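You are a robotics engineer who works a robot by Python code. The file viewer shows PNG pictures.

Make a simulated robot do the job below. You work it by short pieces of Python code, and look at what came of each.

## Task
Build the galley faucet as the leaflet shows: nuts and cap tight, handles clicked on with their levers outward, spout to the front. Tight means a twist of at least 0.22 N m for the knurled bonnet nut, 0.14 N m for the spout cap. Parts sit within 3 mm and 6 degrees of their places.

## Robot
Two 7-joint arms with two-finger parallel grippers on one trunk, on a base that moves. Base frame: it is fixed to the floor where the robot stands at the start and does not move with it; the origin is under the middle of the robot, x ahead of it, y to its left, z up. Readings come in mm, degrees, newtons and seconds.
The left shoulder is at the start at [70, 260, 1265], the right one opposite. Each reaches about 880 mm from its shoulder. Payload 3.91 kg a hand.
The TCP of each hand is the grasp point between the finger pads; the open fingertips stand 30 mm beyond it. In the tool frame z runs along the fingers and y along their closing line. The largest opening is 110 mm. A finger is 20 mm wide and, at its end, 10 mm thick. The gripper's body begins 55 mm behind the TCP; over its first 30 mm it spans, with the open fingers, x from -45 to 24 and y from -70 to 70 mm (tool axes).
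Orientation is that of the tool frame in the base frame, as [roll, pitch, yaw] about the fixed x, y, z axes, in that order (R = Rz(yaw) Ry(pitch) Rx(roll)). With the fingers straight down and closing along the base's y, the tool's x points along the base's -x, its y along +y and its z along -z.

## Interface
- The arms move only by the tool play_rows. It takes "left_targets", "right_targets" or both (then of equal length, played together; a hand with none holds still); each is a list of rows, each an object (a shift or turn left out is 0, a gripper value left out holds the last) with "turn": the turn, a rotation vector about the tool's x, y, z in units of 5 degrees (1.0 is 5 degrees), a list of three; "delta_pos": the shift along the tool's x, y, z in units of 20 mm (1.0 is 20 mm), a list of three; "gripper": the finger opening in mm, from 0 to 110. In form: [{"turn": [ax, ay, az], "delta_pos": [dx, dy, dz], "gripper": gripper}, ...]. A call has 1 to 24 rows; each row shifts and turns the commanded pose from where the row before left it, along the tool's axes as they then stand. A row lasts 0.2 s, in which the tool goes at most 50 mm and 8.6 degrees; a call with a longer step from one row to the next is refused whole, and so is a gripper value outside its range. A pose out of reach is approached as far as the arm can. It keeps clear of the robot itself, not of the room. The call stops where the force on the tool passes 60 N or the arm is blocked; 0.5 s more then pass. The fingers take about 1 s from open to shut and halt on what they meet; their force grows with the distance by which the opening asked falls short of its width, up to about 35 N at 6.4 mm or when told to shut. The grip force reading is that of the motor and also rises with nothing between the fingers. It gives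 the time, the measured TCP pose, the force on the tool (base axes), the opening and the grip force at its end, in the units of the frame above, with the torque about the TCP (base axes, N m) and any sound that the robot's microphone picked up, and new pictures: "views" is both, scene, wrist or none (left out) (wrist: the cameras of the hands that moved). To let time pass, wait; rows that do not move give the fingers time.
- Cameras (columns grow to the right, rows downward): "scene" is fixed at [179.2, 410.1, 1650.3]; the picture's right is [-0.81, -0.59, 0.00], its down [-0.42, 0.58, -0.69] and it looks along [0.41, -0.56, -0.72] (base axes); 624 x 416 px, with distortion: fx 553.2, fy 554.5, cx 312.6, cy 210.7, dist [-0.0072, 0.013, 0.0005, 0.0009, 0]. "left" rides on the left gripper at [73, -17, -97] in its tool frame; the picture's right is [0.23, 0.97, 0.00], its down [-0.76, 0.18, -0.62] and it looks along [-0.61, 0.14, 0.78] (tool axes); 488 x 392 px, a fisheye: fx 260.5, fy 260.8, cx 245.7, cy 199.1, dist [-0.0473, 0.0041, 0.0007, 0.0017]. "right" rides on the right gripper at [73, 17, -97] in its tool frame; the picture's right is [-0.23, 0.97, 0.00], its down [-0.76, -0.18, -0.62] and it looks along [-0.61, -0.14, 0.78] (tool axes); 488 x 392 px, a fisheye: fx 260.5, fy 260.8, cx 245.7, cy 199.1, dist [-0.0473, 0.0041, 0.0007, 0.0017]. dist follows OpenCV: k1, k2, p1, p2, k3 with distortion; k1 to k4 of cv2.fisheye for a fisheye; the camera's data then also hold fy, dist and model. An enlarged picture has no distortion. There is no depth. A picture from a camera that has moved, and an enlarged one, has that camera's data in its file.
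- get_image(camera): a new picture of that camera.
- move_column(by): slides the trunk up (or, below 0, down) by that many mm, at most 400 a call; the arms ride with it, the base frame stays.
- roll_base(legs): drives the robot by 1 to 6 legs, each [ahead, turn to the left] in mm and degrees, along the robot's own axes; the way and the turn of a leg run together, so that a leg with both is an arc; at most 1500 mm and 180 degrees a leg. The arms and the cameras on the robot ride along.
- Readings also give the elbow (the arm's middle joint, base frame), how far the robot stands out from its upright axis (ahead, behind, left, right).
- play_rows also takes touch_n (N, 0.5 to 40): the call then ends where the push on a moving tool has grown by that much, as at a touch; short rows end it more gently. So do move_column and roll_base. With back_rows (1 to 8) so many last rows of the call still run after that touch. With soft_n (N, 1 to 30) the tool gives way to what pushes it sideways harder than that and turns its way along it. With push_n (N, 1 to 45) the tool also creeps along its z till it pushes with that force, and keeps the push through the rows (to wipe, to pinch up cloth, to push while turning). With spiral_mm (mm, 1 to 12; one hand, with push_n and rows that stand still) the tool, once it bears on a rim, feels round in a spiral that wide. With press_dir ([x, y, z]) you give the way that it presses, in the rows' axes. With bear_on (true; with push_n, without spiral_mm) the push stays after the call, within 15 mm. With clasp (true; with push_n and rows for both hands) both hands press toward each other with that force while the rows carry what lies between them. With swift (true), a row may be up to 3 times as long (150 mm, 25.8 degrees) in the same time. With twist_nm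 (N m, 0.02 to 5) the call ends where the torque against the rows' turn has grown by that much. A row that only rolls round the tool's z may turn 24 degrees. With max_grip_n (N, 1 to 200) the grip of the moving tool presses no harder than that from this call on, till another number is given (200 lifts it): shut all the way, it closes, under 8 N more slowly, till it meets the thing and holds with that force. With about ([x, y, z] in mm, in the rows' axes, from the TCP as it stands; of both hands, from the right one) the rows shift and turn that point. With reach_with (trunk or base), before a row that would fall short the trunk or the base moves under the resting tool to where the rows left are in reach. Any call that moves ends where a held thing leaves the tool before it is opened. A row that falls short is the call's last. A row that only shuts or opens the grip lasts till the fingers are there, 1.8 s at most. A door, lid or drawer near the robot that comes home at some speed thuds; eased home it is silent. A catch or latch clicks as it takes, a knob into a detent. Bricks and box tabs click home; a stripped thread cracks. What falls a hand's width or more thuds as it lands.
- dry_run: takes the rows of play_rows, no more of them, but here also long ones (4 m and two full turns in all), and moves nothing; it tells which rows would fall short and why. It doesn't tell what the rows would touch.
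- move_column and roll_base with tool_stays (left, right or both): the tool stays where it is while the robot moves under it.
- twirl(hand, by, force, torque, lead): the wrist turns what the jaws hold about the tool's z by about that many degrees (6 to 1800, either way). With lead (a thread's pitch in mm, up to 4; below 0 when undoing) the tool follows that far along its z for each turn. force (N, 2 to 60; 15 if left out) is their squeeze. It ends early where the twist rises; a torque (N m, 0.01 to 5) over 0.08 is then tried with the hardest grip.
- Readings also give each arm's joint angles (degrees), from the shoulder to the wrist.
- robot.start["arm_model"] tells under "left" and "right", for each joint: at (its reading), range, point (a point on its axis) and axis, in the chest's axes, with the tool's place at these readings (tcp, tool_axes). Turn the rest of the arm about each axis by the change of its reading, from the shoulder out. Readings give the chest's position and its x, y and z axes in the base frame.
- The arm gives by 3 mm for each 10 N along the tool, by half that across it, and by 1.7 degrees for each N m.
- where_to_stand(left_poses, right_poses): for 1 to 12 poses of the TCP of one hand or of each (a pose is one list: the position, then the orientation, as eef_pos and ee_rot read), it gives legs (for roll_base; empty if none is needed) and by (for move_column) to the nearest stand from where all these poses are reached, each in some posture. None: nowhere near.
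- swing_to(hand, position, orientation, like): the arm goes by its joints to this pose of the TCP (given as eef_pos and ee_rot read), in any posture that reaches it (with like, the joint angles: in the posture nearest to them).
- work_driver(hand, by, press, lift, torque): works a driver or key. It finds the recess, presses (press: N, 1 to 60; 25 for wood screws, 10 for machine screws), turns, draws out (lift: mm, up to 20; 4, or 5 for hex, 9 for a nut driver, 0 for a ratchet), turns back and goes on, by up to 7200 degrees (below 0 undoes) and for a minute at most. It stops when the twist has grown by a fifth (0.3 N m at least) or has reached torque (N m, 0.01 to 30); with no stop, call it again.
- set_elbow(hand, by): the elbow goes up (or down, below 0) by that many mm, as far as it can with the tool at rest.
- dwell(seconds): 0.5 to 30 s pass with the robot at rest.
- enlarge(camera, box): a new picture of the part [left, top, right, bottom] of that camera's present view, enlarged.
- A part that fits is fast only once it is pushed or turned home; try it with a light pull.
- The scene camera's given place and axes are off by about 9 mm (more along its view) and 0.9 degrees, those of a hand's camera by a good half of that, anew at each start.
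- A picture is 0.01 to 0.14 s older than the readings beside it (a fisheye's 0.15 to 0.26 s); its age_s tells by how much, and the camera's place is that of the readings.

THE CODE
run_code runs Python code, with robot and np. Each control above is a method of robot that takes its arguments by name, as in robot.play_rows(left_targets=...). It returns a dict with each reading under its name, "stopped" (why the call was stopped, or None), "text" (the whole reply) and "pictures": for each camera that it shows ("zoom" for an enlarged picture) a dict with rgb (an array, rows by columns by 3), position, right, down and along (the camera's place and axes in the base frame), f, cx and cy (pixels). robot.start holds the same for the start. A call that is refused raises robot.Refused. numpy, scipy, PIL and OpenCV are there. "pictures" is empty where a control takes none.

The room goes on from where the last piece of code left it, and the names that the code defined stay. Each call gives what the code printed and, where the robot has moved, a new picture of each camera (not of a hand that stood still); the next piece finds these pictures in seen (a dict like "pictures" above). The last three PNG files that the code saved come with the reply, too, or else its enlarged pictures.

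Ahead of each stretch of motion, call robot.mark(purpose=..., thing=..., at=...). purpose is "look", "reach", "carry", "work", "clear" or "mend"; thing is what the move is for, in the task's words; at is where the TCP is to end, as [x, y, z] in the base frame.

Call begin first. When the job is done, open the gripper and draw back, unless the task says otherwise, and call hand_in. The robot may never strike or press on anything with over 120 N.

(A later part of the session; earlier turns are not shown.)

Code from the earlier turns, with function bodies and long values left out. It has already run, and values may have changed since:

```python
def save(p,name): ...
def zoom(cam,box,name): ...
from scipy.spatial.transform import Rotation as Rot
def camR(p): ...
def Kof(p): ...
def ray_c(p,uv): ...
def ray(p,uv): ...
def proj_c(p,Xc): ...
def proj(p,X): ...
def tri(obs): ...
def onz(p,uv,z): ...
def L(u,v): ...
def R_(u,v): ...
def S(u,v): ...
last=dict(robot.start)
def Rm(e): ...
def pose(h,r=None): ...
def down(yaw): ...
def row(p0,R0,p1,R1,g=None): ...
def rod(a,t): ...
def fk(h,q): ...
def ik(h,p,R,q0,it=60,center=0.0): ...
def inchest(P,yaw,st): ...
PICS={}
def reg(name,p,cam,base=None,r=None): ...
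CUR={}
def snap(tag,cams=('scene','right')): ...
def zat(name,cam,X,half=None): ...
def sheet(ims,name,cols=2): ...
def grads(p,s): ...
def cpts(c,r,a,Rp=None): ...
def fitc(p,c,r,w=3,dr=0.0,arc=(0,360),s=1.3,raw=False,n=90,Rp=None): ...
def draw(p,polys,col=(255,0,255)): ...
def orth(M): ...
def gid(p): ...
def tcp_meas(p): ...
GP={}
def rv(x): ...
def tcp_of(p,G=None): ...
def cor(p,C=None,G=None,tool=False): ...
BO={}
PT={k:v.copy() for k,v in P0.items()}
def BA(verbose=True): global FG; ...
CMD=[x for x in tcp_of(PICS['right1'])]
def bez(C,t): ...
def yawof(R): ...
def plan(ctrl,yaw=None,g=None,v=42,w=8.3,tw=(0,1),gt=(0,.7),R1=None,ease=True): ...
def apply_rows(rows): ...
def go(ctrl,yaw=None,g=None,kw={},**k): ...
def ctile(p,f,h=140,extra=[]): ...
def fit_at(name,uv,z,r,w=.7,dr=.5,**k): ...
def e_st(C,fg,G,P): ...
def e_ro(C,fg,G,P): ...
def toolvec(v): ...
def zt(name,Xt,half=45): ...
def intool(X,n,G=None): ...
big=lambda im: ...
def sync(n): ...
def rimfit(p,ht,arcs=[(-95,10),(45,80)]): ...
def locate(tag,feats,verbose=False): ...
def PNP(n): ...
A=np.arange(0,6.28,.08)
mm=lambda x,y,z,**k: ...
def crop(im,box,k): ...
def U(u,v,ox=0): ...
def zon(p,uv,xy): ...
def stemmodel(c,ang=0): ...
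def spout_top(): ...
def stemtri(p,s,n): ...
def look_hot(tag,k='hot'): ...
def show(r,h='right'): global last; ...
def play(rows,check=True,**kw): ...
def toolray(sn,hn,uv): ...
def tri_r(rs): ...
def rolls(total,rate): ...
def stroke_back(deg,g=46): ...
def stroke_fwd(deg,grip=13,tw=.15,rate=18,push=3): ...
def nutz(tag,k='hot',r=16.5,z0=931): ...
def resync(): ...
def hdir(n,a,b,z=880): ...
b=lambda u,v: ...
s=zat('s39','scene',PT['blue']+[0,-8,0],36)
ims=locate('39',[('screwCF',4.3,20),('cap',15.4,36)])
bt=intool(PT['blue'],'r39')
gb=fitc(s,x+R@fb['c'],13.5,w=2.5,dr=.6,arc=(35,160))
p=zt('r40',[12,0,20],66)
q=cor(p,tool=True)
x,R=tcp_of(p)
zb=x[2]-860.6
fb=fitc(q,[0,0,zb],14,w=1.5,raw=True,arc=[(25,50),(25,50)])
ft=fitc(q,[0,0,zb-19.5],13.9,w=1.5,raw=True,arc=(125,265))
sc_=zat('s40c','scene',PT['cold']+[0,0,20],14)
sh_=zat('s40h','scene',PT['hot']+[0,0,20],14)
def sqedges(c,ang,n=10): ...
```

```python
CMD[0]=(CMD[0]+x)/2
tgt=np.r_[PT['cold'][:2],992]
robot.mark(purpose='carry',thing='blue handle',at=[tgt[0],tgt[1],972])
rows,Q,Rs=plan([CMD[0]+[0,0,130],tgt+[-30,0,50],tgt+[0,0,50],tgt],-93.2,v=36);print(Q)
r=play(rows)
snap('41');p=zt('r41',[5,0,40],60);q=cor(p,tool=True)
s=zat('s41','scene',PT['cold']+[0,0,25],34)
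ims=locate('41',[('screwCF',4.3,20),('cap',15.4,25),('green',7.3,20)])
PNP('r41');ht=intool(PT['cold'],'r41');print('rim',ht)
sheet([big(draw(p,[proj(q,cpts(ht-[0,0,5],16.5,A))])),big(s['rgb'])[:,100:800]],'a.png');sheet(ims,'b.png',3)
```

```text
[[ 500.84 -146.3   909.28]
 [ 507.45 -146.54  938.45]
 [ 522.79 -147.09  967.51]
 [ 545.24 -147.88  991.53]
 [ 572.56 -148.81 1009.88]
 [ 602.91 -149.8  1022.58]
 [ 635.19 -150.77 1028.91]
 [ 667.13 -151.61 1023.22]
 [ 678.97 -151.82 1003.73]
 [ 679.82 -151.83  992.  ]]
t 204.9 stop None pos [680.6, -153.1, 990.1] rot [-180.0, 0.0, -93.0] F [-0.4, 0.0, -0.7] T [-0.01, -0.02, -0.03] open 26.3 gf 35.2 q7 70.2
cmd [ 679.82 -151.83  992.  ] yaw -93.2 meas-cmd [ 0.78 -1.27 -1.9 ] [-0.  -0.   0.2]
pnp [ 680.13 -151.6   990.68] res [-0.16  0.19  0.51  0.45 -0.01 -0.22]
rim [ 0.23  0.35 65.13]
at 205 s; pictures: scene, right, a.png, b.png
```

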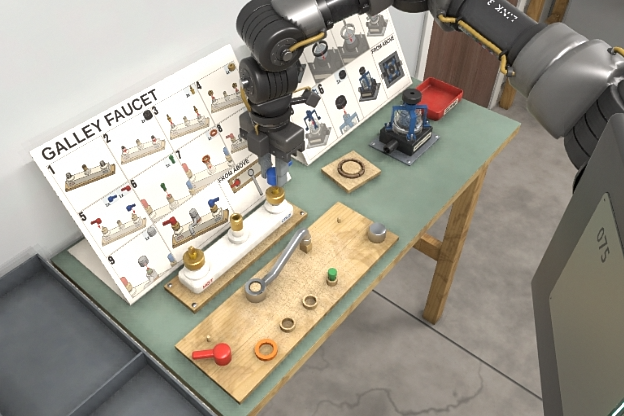

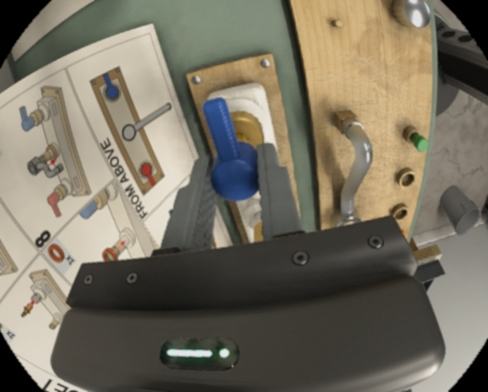

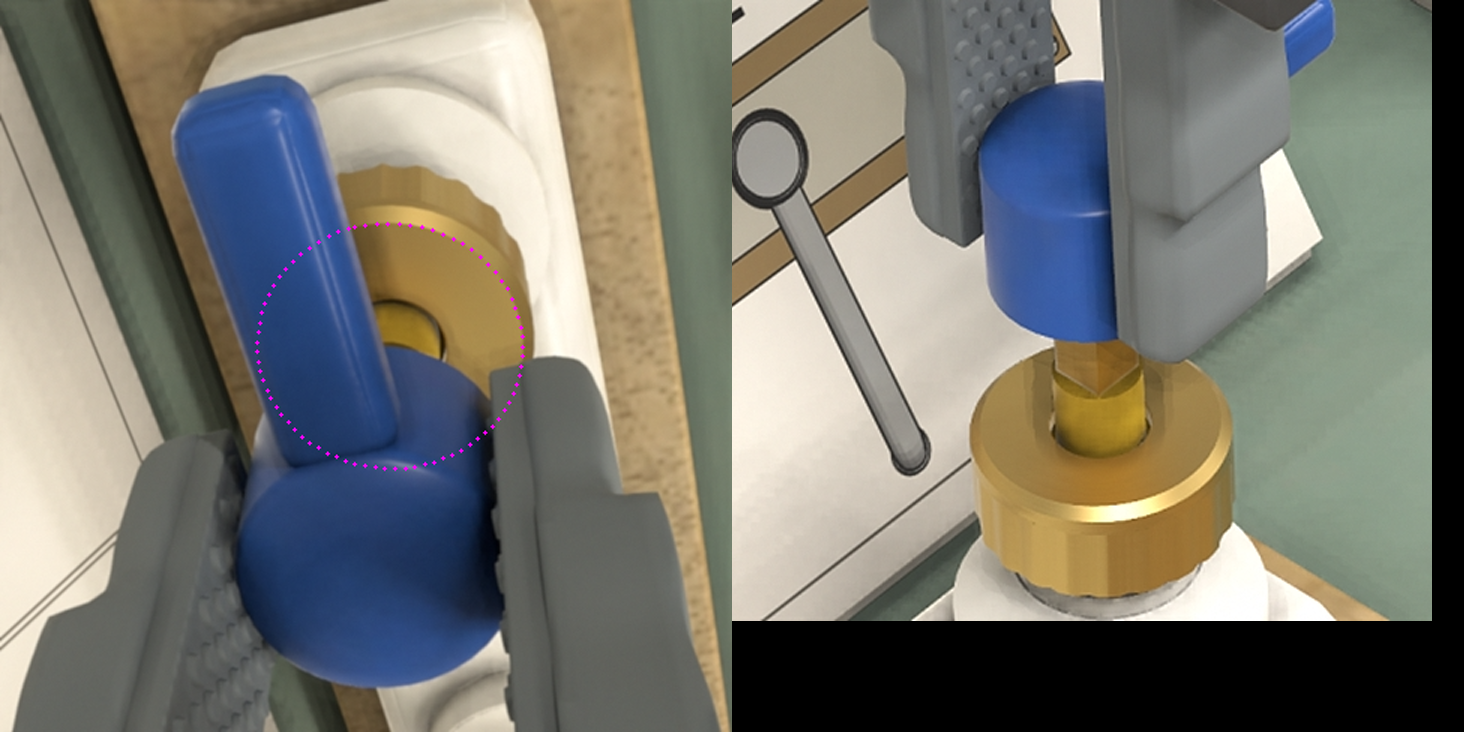

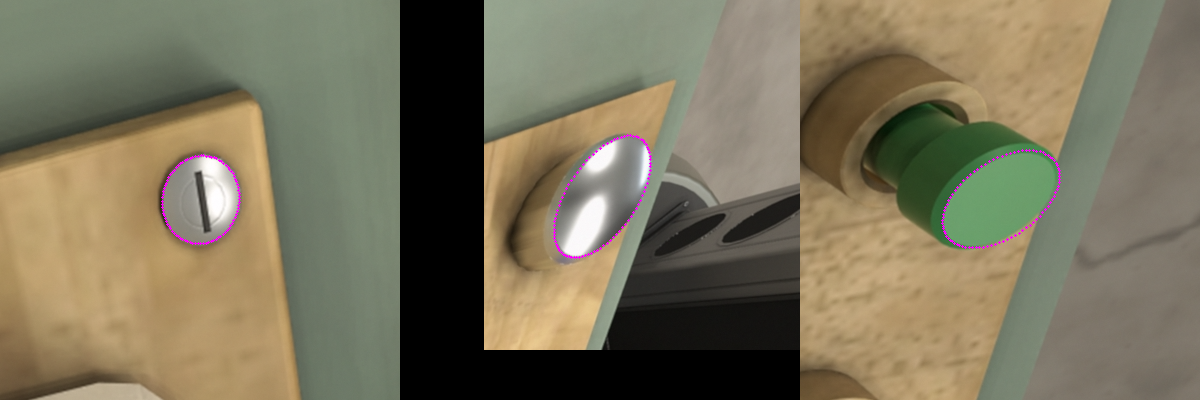

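```python
sync('r41')
a=CMD[0]+toolvec([.1,.25,3]);b_=CMD[0]+toolvec([.1,.25,21])
r=go([a,a,b_],v=4,kw=dict(touch_n=5))
def look_h(tag,k):
    snap(tag);p=zt('r'+tag,[5,0,30],60);s=zat('s'+tag,'scene',PT[k]+[0,0,20],34)
    ims=locate(tag,[('screwHF',4.3,20),('screwHB',4.3,20),('hub',17.7,28)] if k=='hot' else [('screwCF',4.3,20),('green',7.3,20)])
    PNP('r'+tag);ht=intool(PT[k],'r'+tag);print('rim',ht)
    sheet([big(p['rgb']),big(s['rgb'])[:,100:800]],'a.png');return ht
ht=look_h('42','cold')
```

```text
7 rows
t 207.2 stop stopped in row 7 (right hand): the force on the tool changed by as much as was asked; the commanded pose now lies on the row's line, as far along as the tool got pos [680.6, -153.3, 974.8] rot [179.9, 0.0, -93.1] F [-0.2, 0.5, 1.1] T [-0.05, 0.03, 0.0] open 26.3 gf 34.8 q7 70.3
   heard : snap
cmd [ 679.87 -151.69  969.68] yaw -93.2 meas-cmd [ 0.73 -1.61  5.12] [0.01 0.1  0.1 ]
pnp [ 680.03 -151.48  973.41] res [ 0.16  0.35 -0.17 -0.31]
rim [ 0.35  0.13 47.86]
at 207 s; pictures: scene, right, a.png
```

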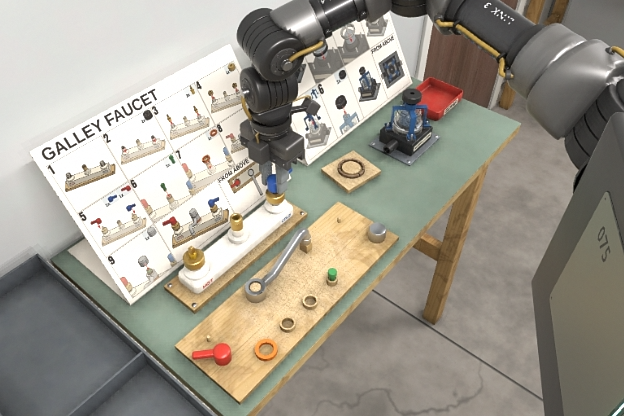

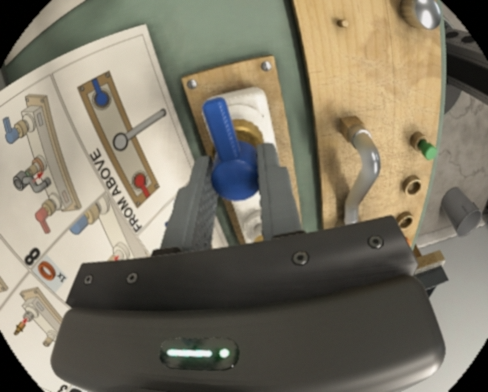

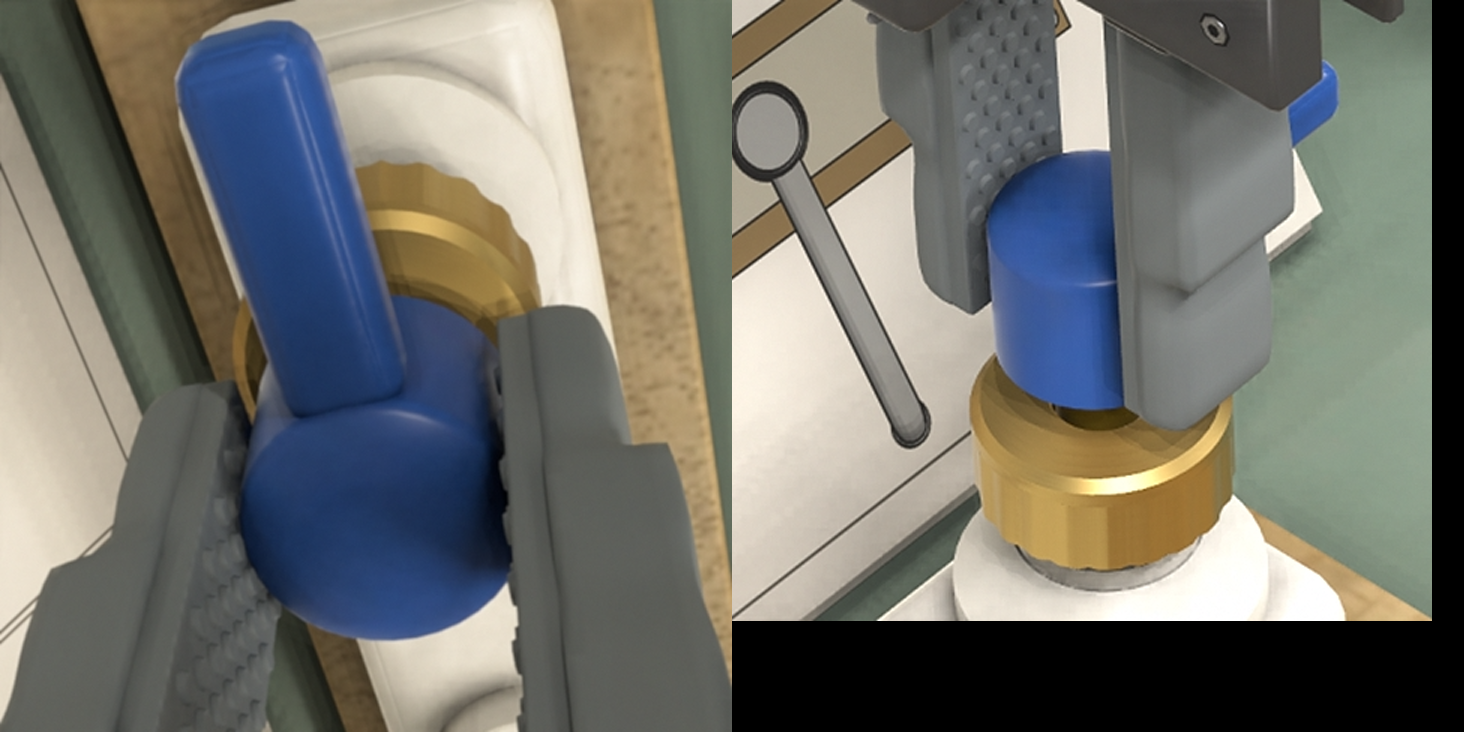

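```python
sync('r42')
robot.mark(purpose='work',thing='blue handle',at=CMD[0].tolist())
r=play([mm(0,0,2),mm(0,0,2),mm(0,0,0)],check=False)
r=play([mm(0,0,-3.2),mm(0,0,-2.8),mm(0,0,0)],check=False)
ht=look_h('43','cold')
```

```text
t 207.8 stop None pos [680.5, -153.3, 974.8] rot [180.0, -0.1, -93.1] F [2.8, -3.3, 10.8] T [-0.1, 0.14, -0.02] open 26.3 gf 35.1 q7 70.2
cmd [ 680.03 -151.48  969.41] yaw -93.2 meas-cmd [ 0.47 -1.82  5.39] [-0.1   0.01  0.1 ]
t 208.5 stop None pos [680.6, -153.3, 974.8] rot [179.9, -0.1, -93.1] F [-0.2, -1.7, -4.7] T [-0.08, 0.03, -0.01] open 26.3 gf 35.4 q7 70.5
cmd [ 680.03 -151.48  975.41] yaw -93.2 meas-cmd [ 0.57 -1.82 -0.61] [-0.09  0.11  0.1 ]
pnp [ 680.06 -151.34  973.38] res [ 0.18  0.32 -0.21 -0.25]
rim [ 0.43  0.14 47.83]
at 209 s; pictures: scene, a.png
```

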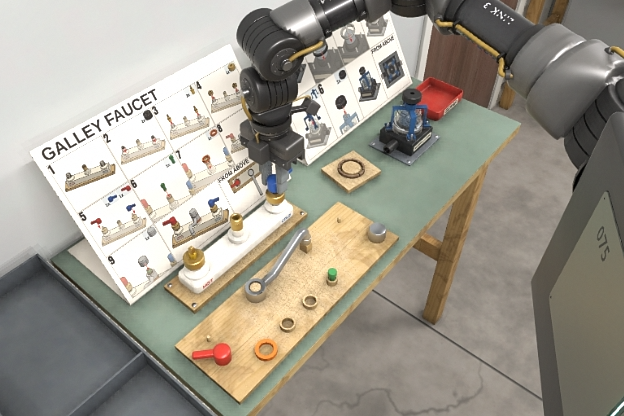

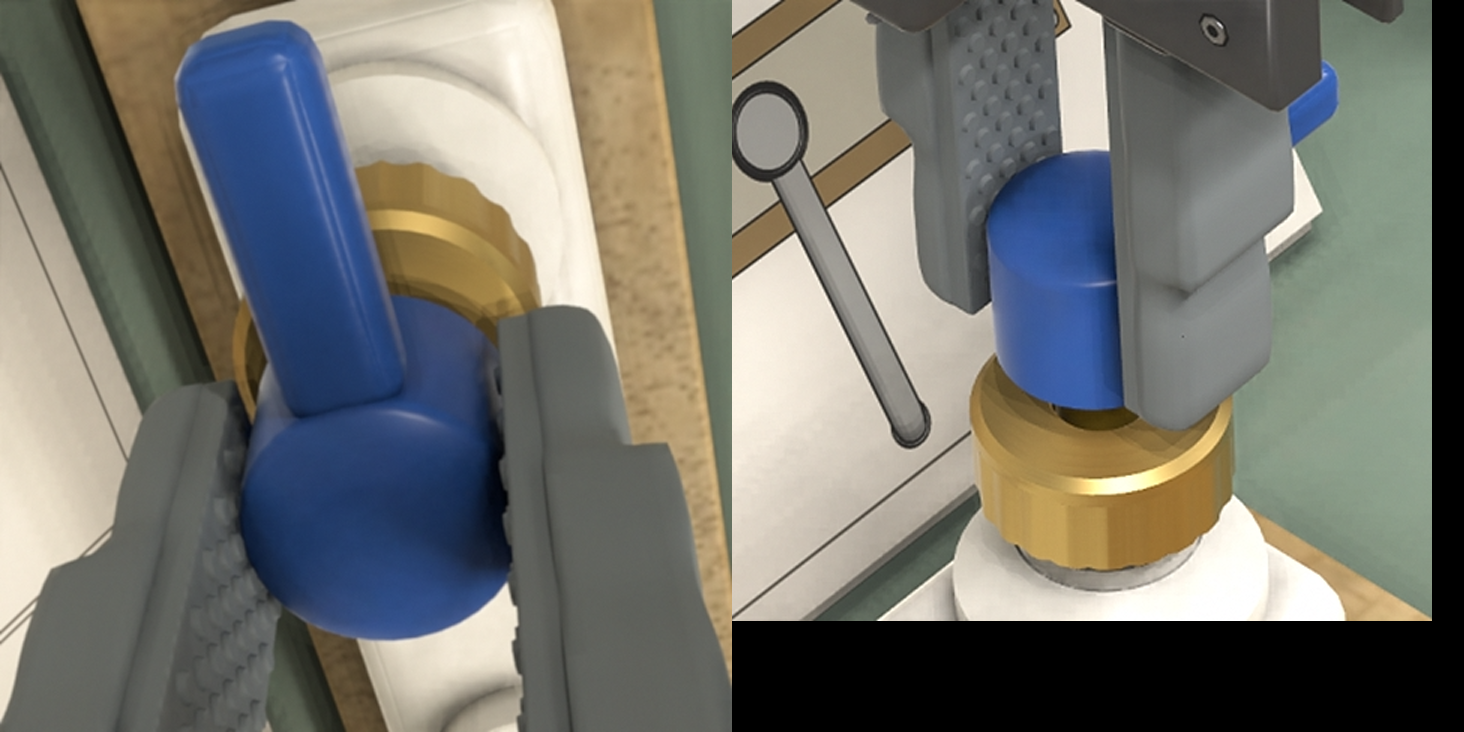

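```python
robot.mark(purpose='clear',thing='blue handle',at=(CMD[0]+[0,0,40]).tolist())
r=play([{'gripper':46}],check=False)
tgt=np.r_[PT['red'][:2],922]
robot.mark(purpose='reach',thing='red handle',at=[tgt[0],tgt[1],895])
rows,Q,Rs=plan([CMD[0]+[0,0,95],CMD[0]+[-30,60,65],tgt+[0,0,150],tgt],44.3,v=40,w=8.5,tw=(.08,1));print(Q)
r=play(rows)
snap('44');p=zt('r44',[12,0,45],62)
s=zat('s44','scene',PT['red']+[8,8,0],36)
ims=locate('44',[('screwHF',4.3,20),('hub',17.7,28),('ring',17.95,36)])
sheet([big(draw(p,[proj(cor(p),PT['red'])])),s],'a.png');sheet(ims,'b.png',3)
```

```text
t 209.4 stop None pos [680.1, -151.4, 976.6] rot [179.9, 0.0, -93.1] F [-0.3, 0.8, 0.2] T [0.02, 0.02, 0.01] open 46.5 gf 0.1 q7 70.5
   right_mean force : [0.0, -0.55, -1.48]
cmd [ 680.03 -151.48  975.41] yaw -93.2 meas-cmd [0.07 0.08 1.19] [0.01 0.1  0.1 ]
[[ 679.84 -151.09  986.95]
 [ 677.64 -146.49 1009.38]
 [ 670.91 -131.94 1028.65]
 [ 661.39 -110.78 1038.73]
 [ 651.29  -87.94 1043.27]
 [ 641.14  -64.7  1044.85]
 [ 631.05  -41.39 1044.52]
 [ 621.04  -18.1  1042.65]
 [ 611.15    5.06 1039.33]
 [ 601.4    28.02 1034.48]
 [ 591.85   50.6  1027.83]
 [ 582.62   72.54 1018.96]
 [ 573.92   93.31 1007.22]
 [ 566.15  111.91  991.82]
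 [ 559.99  126.72  972.21]
 [ 556.16  135.95  948.93]
 [ 554.99  138.77  931.07]
 [ 554.86  139.1   922.  ]]
t 213.4 stop None pos [553.8, 140.2, 922.7] rot [179.9, 0.2, 44.8] F [-0.2, 0.0, -0.2] T [-0.01, 0.02, -0.01] open 46.5 gf 0.0 q7 -28.0
cmd [554.86 139.1  922.  ] yaw 44.3 meas-cmd [-1.06  1.1   0.7 ] [-0.21  0.07  0.5 ]
at 213 s; pictures: scene, right, a.png, b.png
```

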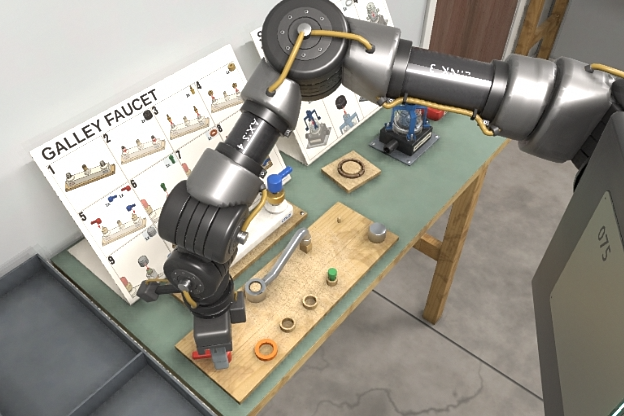

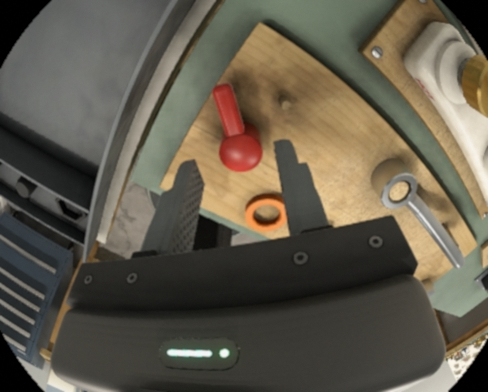

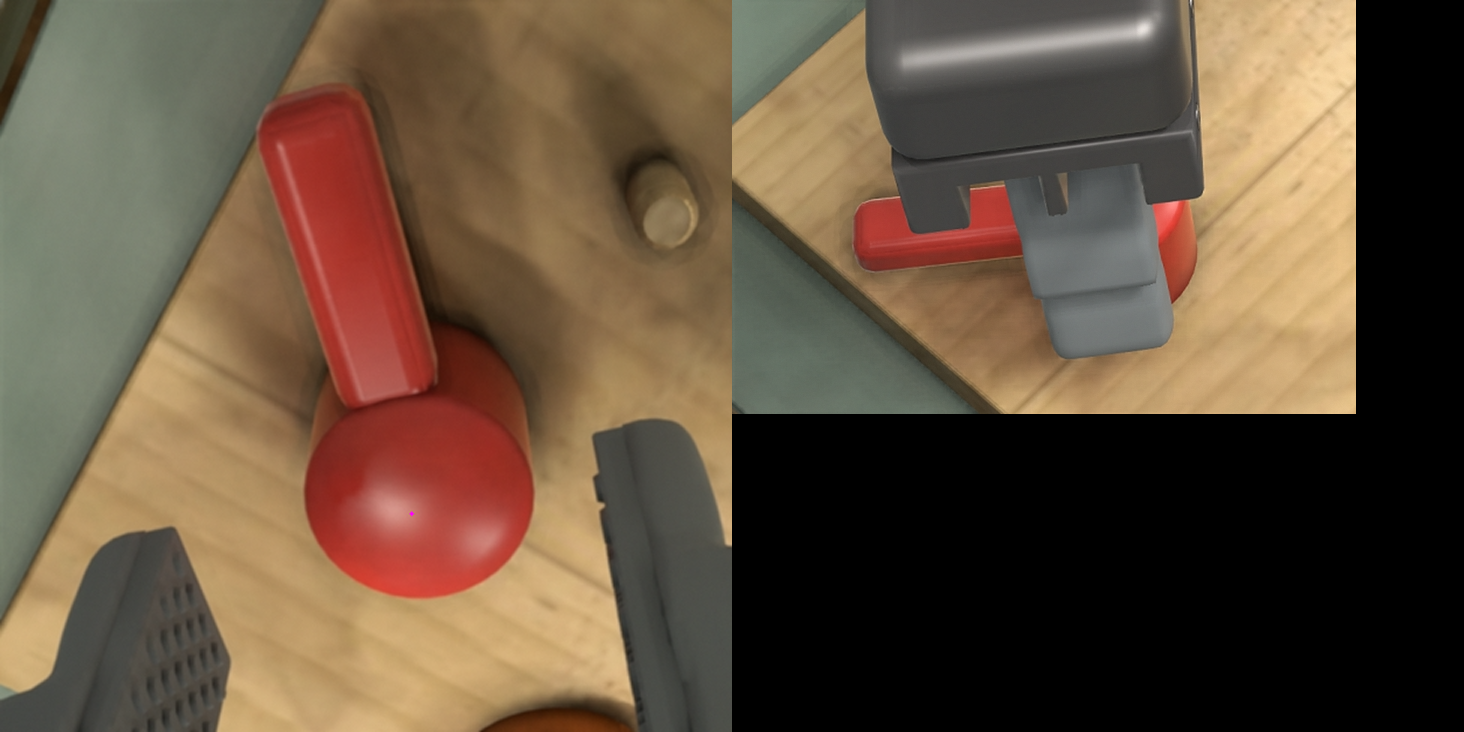

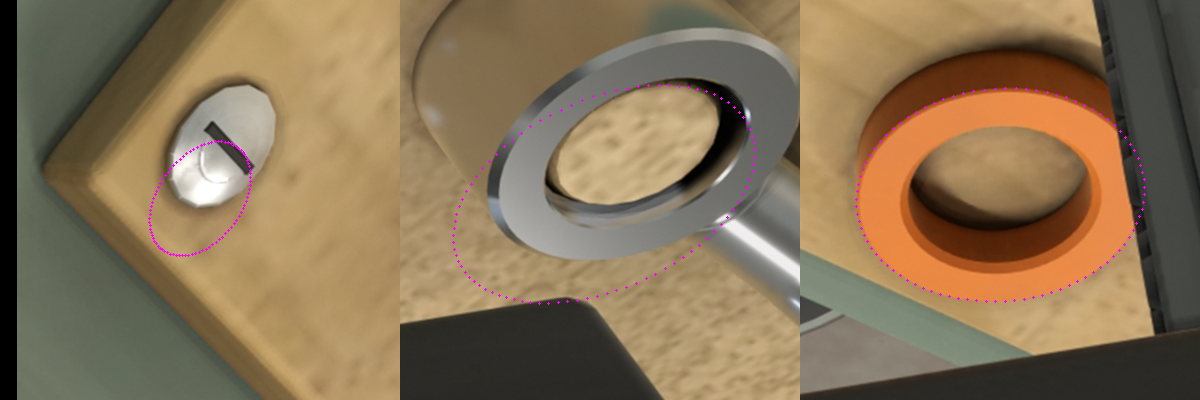

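```python
def locate(tag,feats,w=2.5):
    ims=[]
    for k,r_,half in feats:
        p=zat('r%s_%s'%(tag,k),'right',PT[k],half);f=fitc(p,PT[k],r_,w=w);BO[(p['name'],k)]=(f['uv'],2 if r_>8 else 3);ims.append(ctile(p,f,200));print(k,f['c']-PT[k])
    return ims
ims=locate('44',[('screwHF',4.3,20),('hub',17.7,30),('ring',17.95,36)],w=7)
PNP('r44');print(GP[gid(p)],p['tcp'],tcp_meas(p)[0]);x,R=tcp_of(p);q=cor(p,tool=True)
zb=x[2]-860.6
fb=fitc(q,[1,2,zb],14,w=2.5,raw=True,arc=[(25,95),(-100,-65)]);ft=fitc(q,[1,2,zb-22],13.86,w=2.5,raw=True,arc=(85,275));print(fb['c'],ft['c'])
print('lever',hdir('r44',b(328,385),b(258,135)),hdir('r44',b(437,365),b(368,105)),yawof(Rot.from_matrix(R)))
sheet([big(draw(p,[fb,ft])),zat('s44c','scene',PT['cold']+[0,-8,20],34)],'a.png');sheet(ims,'b.png',3)
```

```text
screwHF [1.63 4.2  0.  ]
hub [4.97 2.12 0.  ]
ring [ 2.8  -1.23  0.  ]
pnp [552.54 139.71 922.71] res [ 2.9   0.2  -0.57  0.95 -0.6  -0.79]
[-0.99  0.1   0.73 -0.01 -0.04 -1.64] [553.8 140.2 922.7] [553.53 139.61 921.98]
[ 1.91  1.95 62.11] [ 1.08  2.22 40.11]
lever 41.3 43.4 43.121416099967576
at 213 s; pictures: a.png, b.png
```

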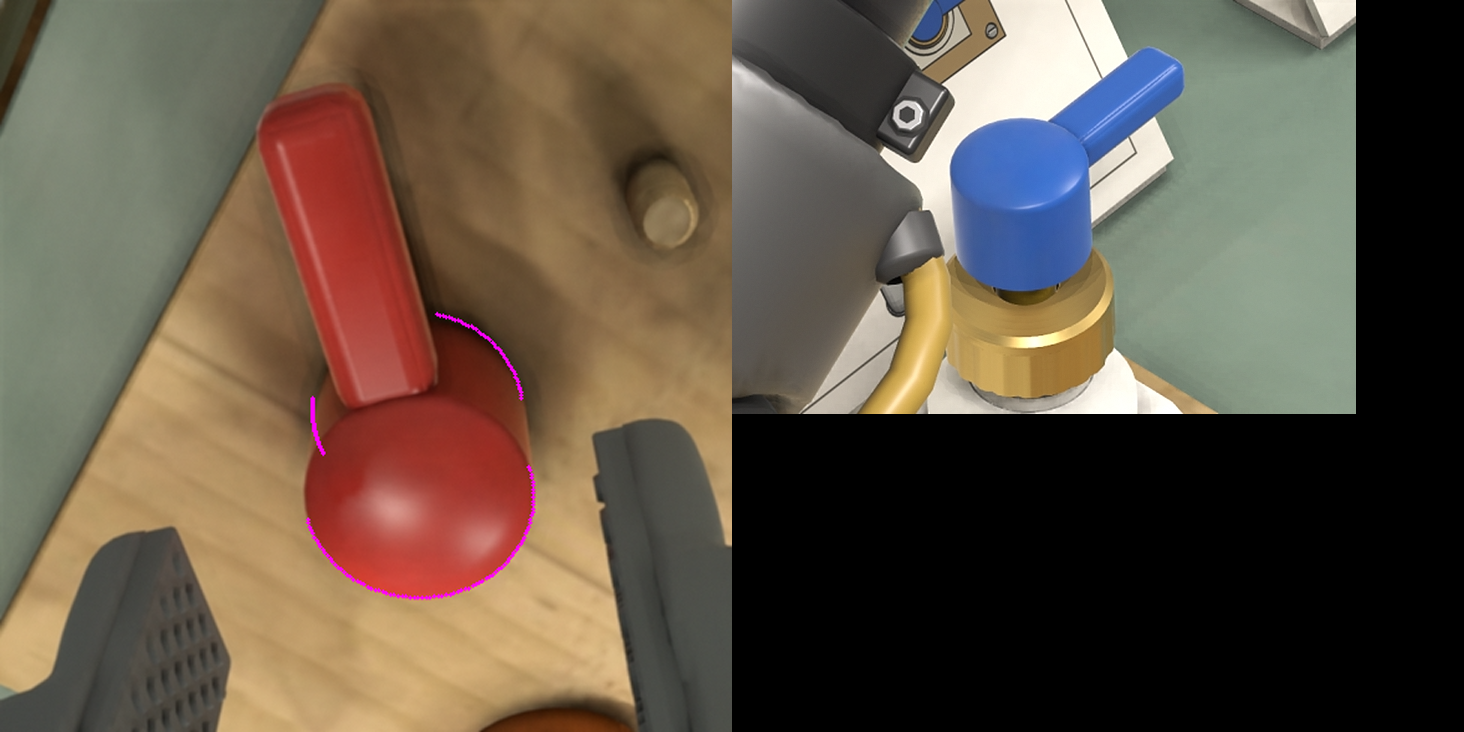

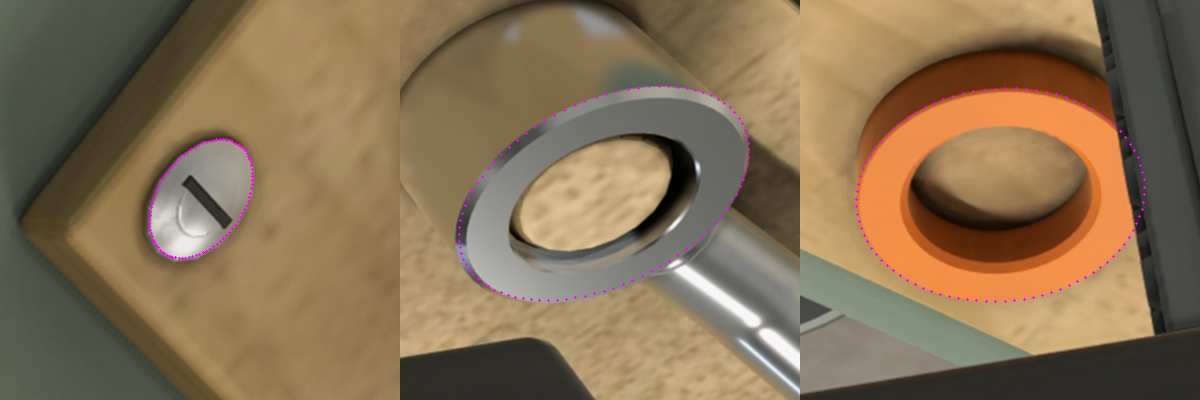

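```python
def snap(tag,cams=('scene','right'),wait=True):
    global last
    if wait: last=robot.dwell(seconds=.5)
    for c in cams:
        CUR[c]=reg(c+tag,robot.get_image(camera=c)['pictures'][c],c)
for k in [k for k in BO if k[0].startswith('r44')]: BO.pop(k)
snap('45');p=zt('r45',[12,0,45],62)
ims=locate('45',[('screwHF',4.3,20),('hub',17.7,30),('ring',17.95,36)],w=4)
PNP('r45');print(GP[gid(p)],p['tcp'],p['rot'],tcp_meas(p)[0]);x,R=tcp_of(p);q=cor(p,tool=True)
zb=x[2]-860.6
fb=fitc(q,[0,1,zb],14,w=2.5,raw=True,arc=[(25,95),(-100,-65)]);ft=fitc(q,[0,1,zb-22],13.86,w=2.5,raw=True,arc=(85,275));print(fb['c'],ft['c'])
sheet([big(draw(p,[fb,ft]))],'a.png',1);sheet(ims,'b.png',3)
```

```text
screwHF [ 0.32 -0.38  0.  ]
hub [-1.   -2.87  0.  ]
ring [-0.77 -0.63  0.  ]
pnp [553.35 139.51 920.76] res [ 0.8   0.37 -0.73 -3.8  -0.02  0.53]
[-0.05 -0.06 -1.31  0.03  0.01 -0.01] [553.9 140.1 923. ] [179.8   0.2  44.5] [553.4  139.57 922.06]
[ 1.65  2.04 60.16] [ 1.3   2.05 38.16]
at 214 s; pictures: scene, a.png, b.png
```

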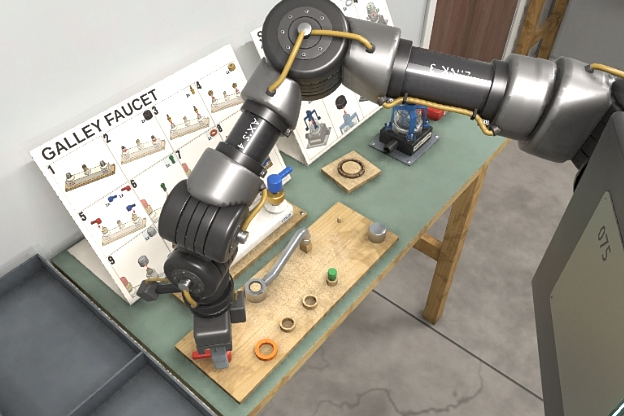

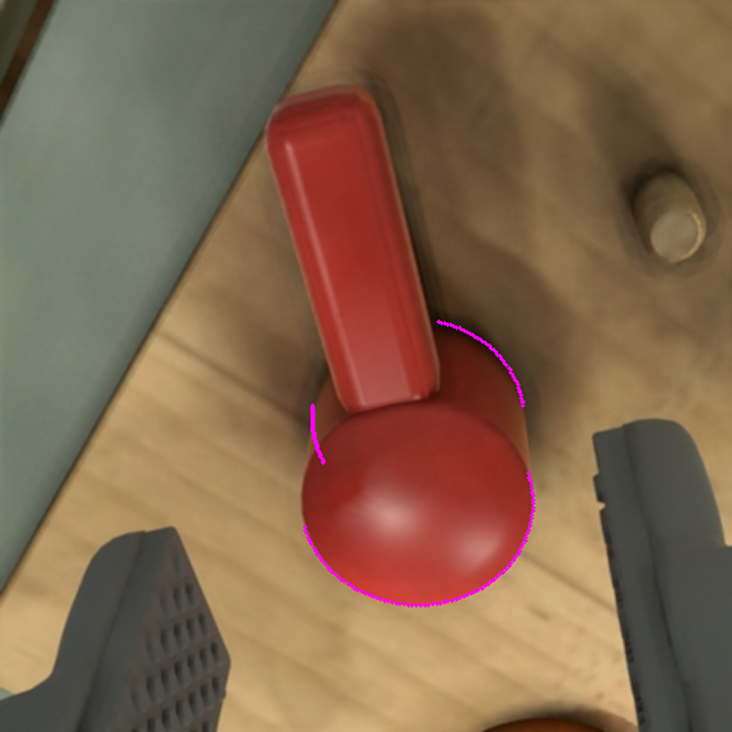

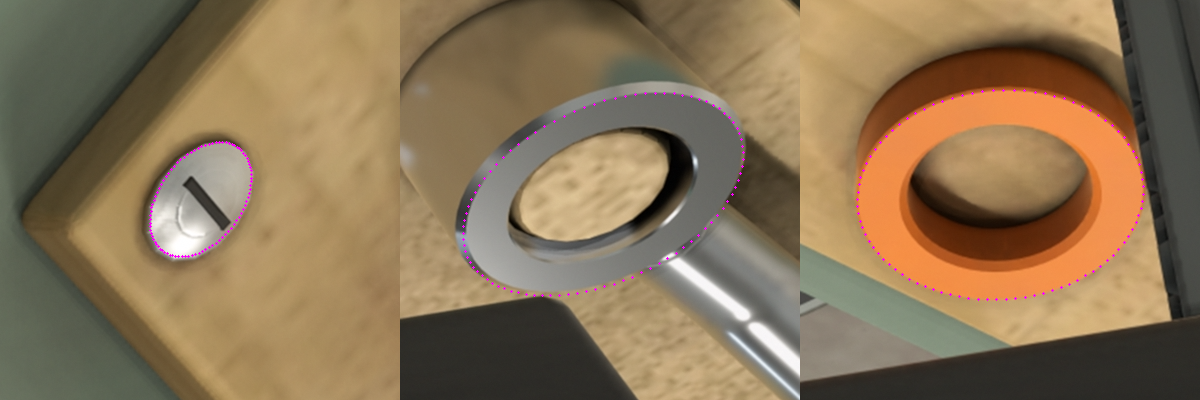

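```python
BO.pop(('r45_hub','hub'));PNP('r45');x,R=tcp_of(p);zb=x[2]-860.6
fb=fitc(q,[1,2,zb],14,w=1.5,raw=True,arc=[(25,95),(-100,-65)]);ft=fitc(q,[1,2,zb-22],13.86,w=1.5,raw=True,arc=(85,275));print(fb['c'],ft['c'])
print('lever',hdir('r45',b(332,390),b(267,150)),hdir('r45',b(439,370),b(378,108)),yawof(Rot.from_matrix(R)))
o=(fb['c']+ft['c'])/2
sync('r45')
r=go([CMD[0]+toolvec([o[0],o[1],8]),CMD[0]+toolvec([o[0],o[1],zb-33.7])],v=12)
r=play([{'gripper':0}],check=False)
snap('46');p=zt('r46',[12,0,20],66);q=cor(p,tool=True);x,R=tcp_of(p);zb=x[2]-860.6;print(zb)
fb=fitc(q,[0,0,zb],14,w=1.5,raw=True,arc=[(25,50),(25,50)]);ft=fitc(q,[0,0,zb-22],13.9,w=1.5,raw=True,arc=(125,265));print(fb['c'],ft['c'])
sheet([big(draw(p,[fb,ft])),big(PICS['r40']['rgb'])],'a.png')
```

```text
pnp [553.34 139.54 921.07] res [ 0.07  0.26 -0.07 -0.35]
[ 1.56  1.99 60.47] [ 1.1   2.01 38.47]
lever 42.3 43.2 44.505973347835834
4 rows
t 215.0 stop None pos [554.6, 138.8, 896.8] rot [179.8, 0.2, 44.5] F [0.6, 0.6, 0.0] T [-0.01, 0.01, 0.02] open 46.5 gf 0.1 q7 -29.1
cmd [555.69 139.04 894.3 ] yaw 44.3 meas-cmd [-1.09 -0.24  2.5 ] [-0.28  0.    0.2 ]
t 215.8 stop None pos [555.0, 139.0, 896.7] rot [179.8, 0.2, 44.5] F [-0.7, -0.3, -0.4] T [0.01, 0.04, 0.01] open 26.3 gf 34.7 q7 -29.1
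   right_mean force : [0.19, -0.18, -0.08]
cmd [555.69 139.04 894.3 ] yaw 44.3 meas-cmd [-0.69 -0.04  2.4 ] [-0.28  0.    0.2 ]
35.435298608377934
[-1.63 -0.01 35.44] [-1.14 -0.43 13.44]
at 216 s; pictures: scene, right, a.png
```

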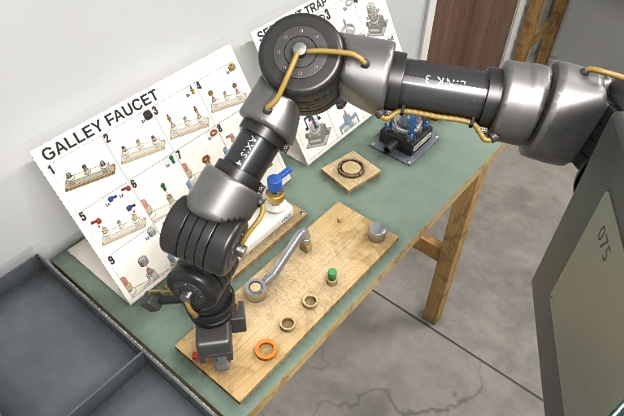

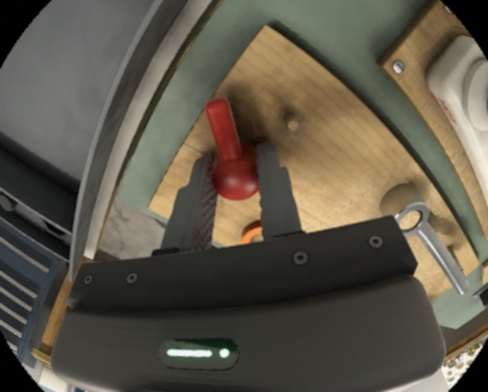

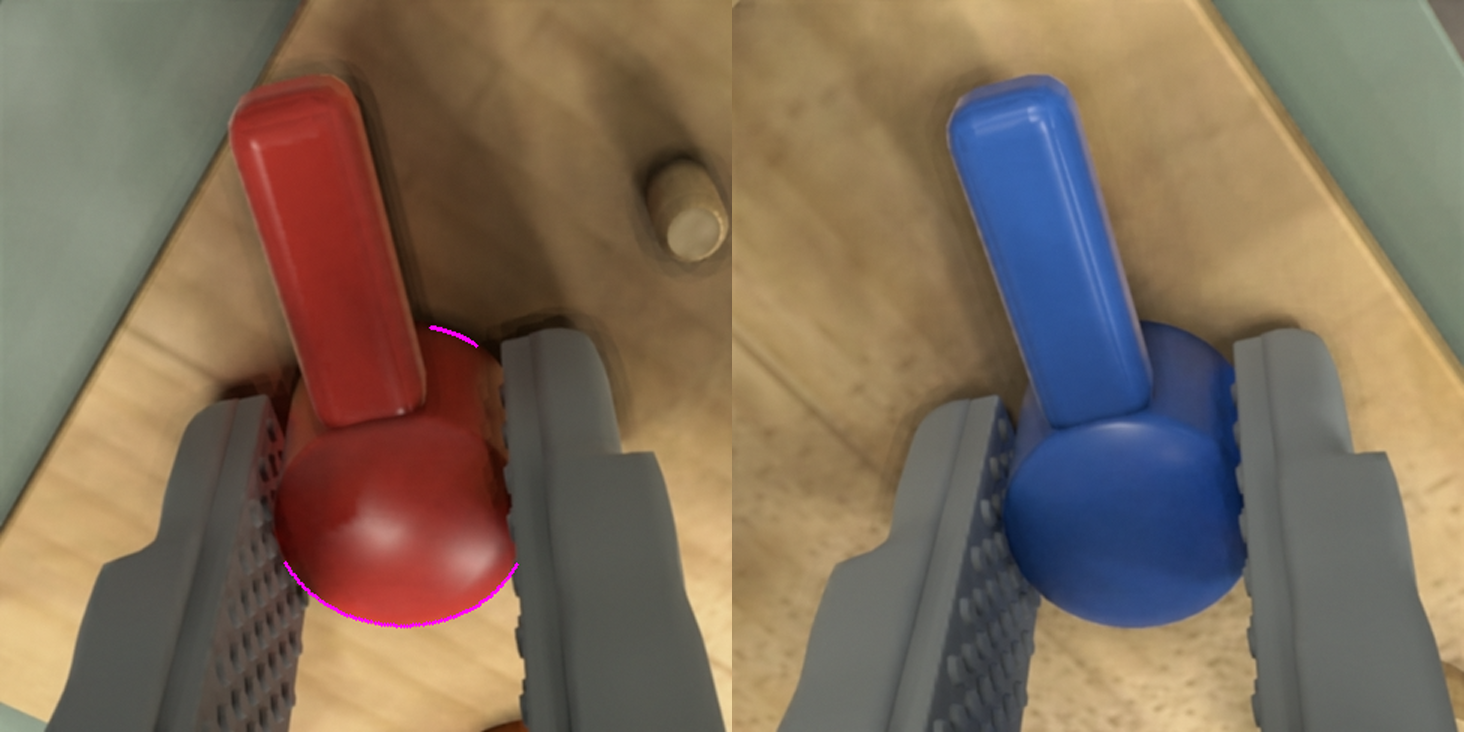

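```python
print('lever',hdir('r46',b(317,415),b(231,135)),hdir('r46',b(425,385),b(355,97)),yawof(Rot.from_matrix(R)))
ims=locate('46',[('screwHF',4.3,20)],w=4);BO[('r46','pegL')]=(b(697,231),4);PNP('r46');print(tcp_of(p)[0][2]-860.6)
sync('r46')
tgt=np.r_[PT['hot'][:2]+[0,.3],992.5]
robot.mark(purpose='carry',thing='red handle',at=[tgt[0],tgt[1],974])
rows,Q,Rs=plan([CMD[0]+[0,0,130],tgt+[-20,12,50],tgt+[0,0,50],tgt],88.5,v=36,tw=(.1,.85));print(Q)
r=play(rows)
snap('47');p=zt('r47',[5,0,40],60);q=cor(p,tool=True)
s=zat('s47','scene',PT['hot']+[0,0,25],34)
ims=locate('47',[('screwHF',4.3,20),('screwHB',4.3,20),('ring',17.95,25)])
PNP('r47');ht=intool(PT['hot'],'r47');print('rim',ht);x,R=tcp_of(p)
gb=fitc(s,x+R@[0,0,34.2],14,w=1.5,arc=(75,130));print(intool(gb['c'],'r47'))
sheet([big(draw(p,[proj(q,cpts(ht-[0,0,5],16.5,A))])),big(draw(s,[gb]))[:,100:800]],'a.png');sheet(ims,'b.png',3)
```

```text
lever 42.5 42.5 44.471489026011646
screwHF [ 0.18 -1.17  0.  ]
pnp [554.73 139.98 895.66] res [-0.09 -0.06 -0.17 -0.12]
35.06006749618621
[[ 555.45  139.52  911.8 ]
 [ 561.56  135.58  943.22]
 [ 575.87  126.38  974.32]
 [ 596.9   112.88  999.48]
 [ 622.52   96.46 1017.74]
 [ 651.05   78.26 1028.39]
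 [ 680.52   59.57 1025.72]
 [ 691.65   52.62 1005.16]
 [ 692.35   52.19  992.5 ]]
t 218.5 stop None pos [693.8, 52.0, 991.3] rot [180.0, -0.1, 88.5] F [0.1, 0.2, 0.6] T [0.02, -0.02, 0.0] open 26.3 gf 35.3 q7 -100.4
cmd [692.35  52.19 992.5 ] yaw 88.5 meas-cmd [ 1.45 -0.19 -1.2 ] [ 0.1 -0.  -0. ]
screwHF [-0.35  0.24  0.  ]
screwHB [-0.38  0.22  0.  ]
ring [-0.41  0.31  0.  ]
pnp [693.72  51.02 991.32] res [-0.04 -0.    0.08 -0.08  0.1   0.12]
rim [ 0.77 -1.36 65.69]
[-0.27  0.62 34.2 ]
at 219 s; pictures: scene, right, a.png, b.png
```

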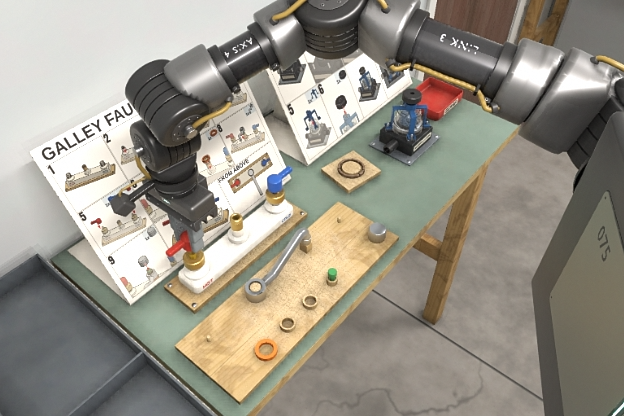

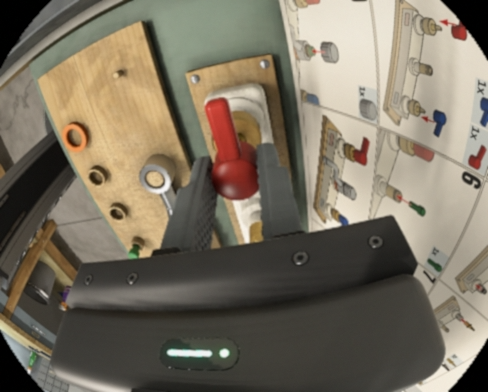

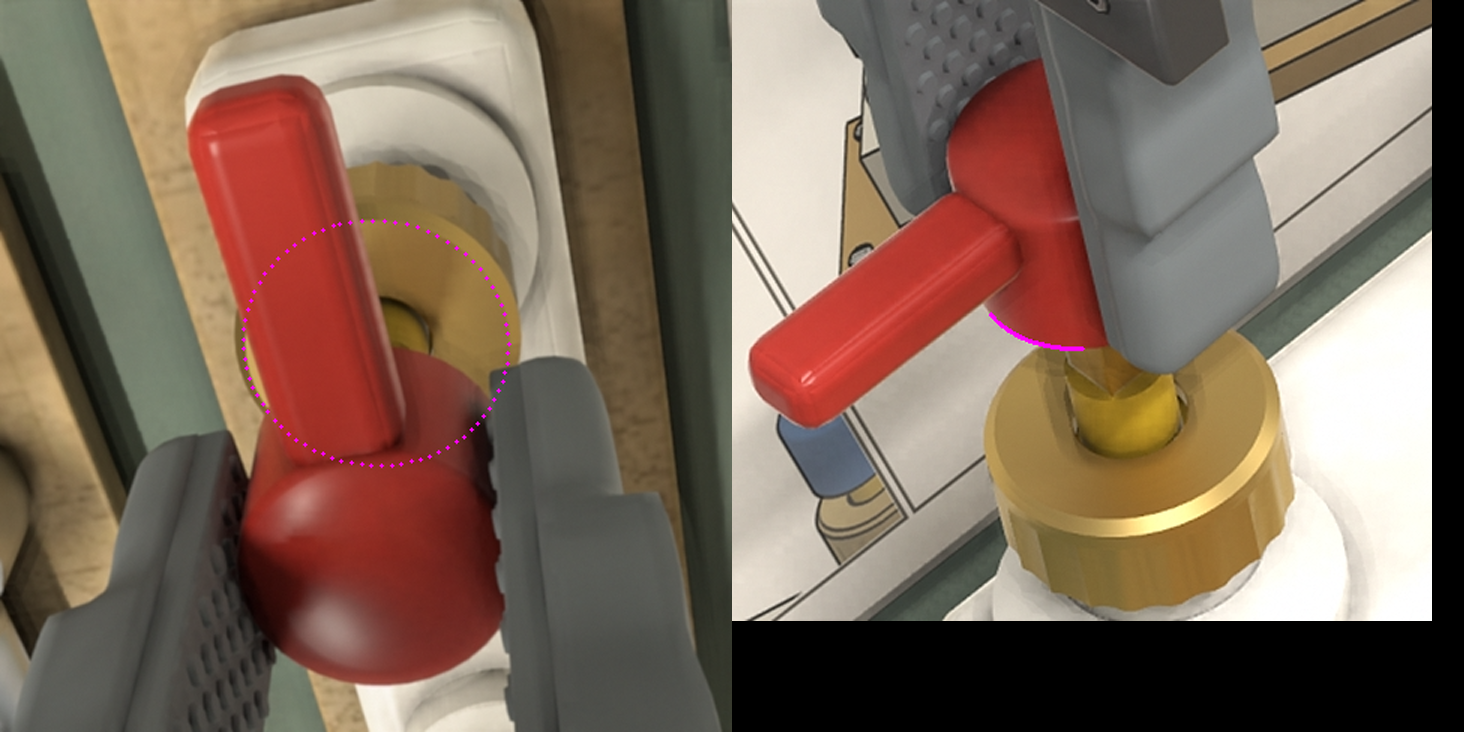

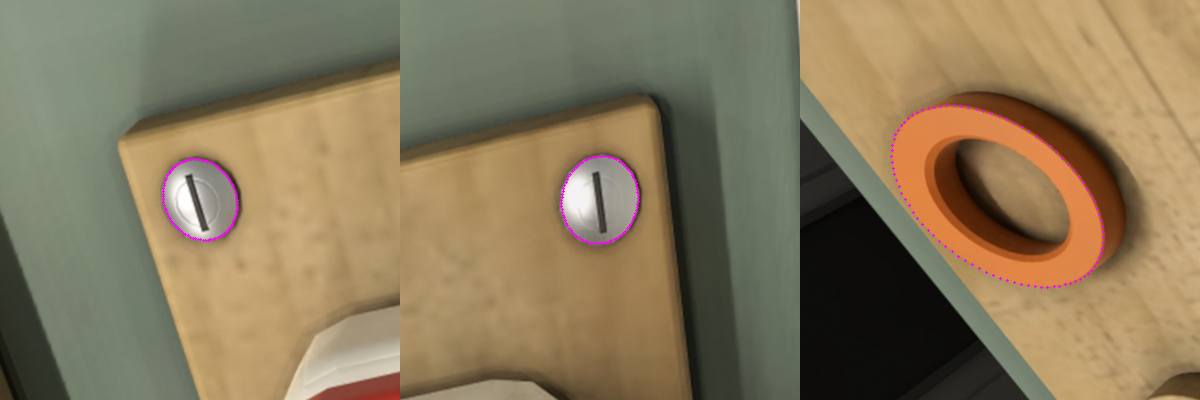

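```python
sync('r47')
r=play([mm(1.1,-1.35,.8),mm(0,0,2),mm(0,0,4),mm(0,0,4),mm(0,0,4),mm(0,0,3),mm(0,0,2.2)],check=False,touch_n=5)
def look_h(tag,k):
    snap(tag);p=zt('r'+tag,[5,0,30],60);s=zat('s'+tag,'scene',PT[k]+[0,0,20],34)
    ims=locate(tag,[('screwHF',4.3,20),('screwHB',4.3,20),('ring',17.95,25)])
    PNP('r'+tag);ht=intool(PT[k],'r'+tag);print('rim',ht)
    sheet([big(p['rgb']),big(s['rgb'])[:,100:800]],'a.png');return ht
ht=look_h('48','hot')
```

```text
t 221.2 stop stopped in row 7 (right hand): the force on the tool changed by as much as was asked; the commanded pose now lies on the row's line, as far along as the tool got pos [692.4, 50.8, 974.8] rot [180.0, -0.1, 88.4] F [-1.0, -1.6, -0.2] T [-0.02, 0.02, -0.01] open 26.3 gf 35.5 q7 -100.2
   heard : snap
cmd [692.39  52.15 971.32] yaw 88.5 meas-cmd [ 0.01 -1.35  3.48] [ 0.1 -0.  -0.1]
screwHF [-0.74 -0.72  0.  ]
screwHB [-0.72 -0.73  0.  ]
ring [-0.92 -0.72  0.  ]
pnp [692.52  51.69 974.38] res [-0.02 -0.06  0.11 -0.12  0.04 -0.03]
rim [ 0.21 -0.19 48.75]
at 222 s; pictures: scene, right, a.png
```

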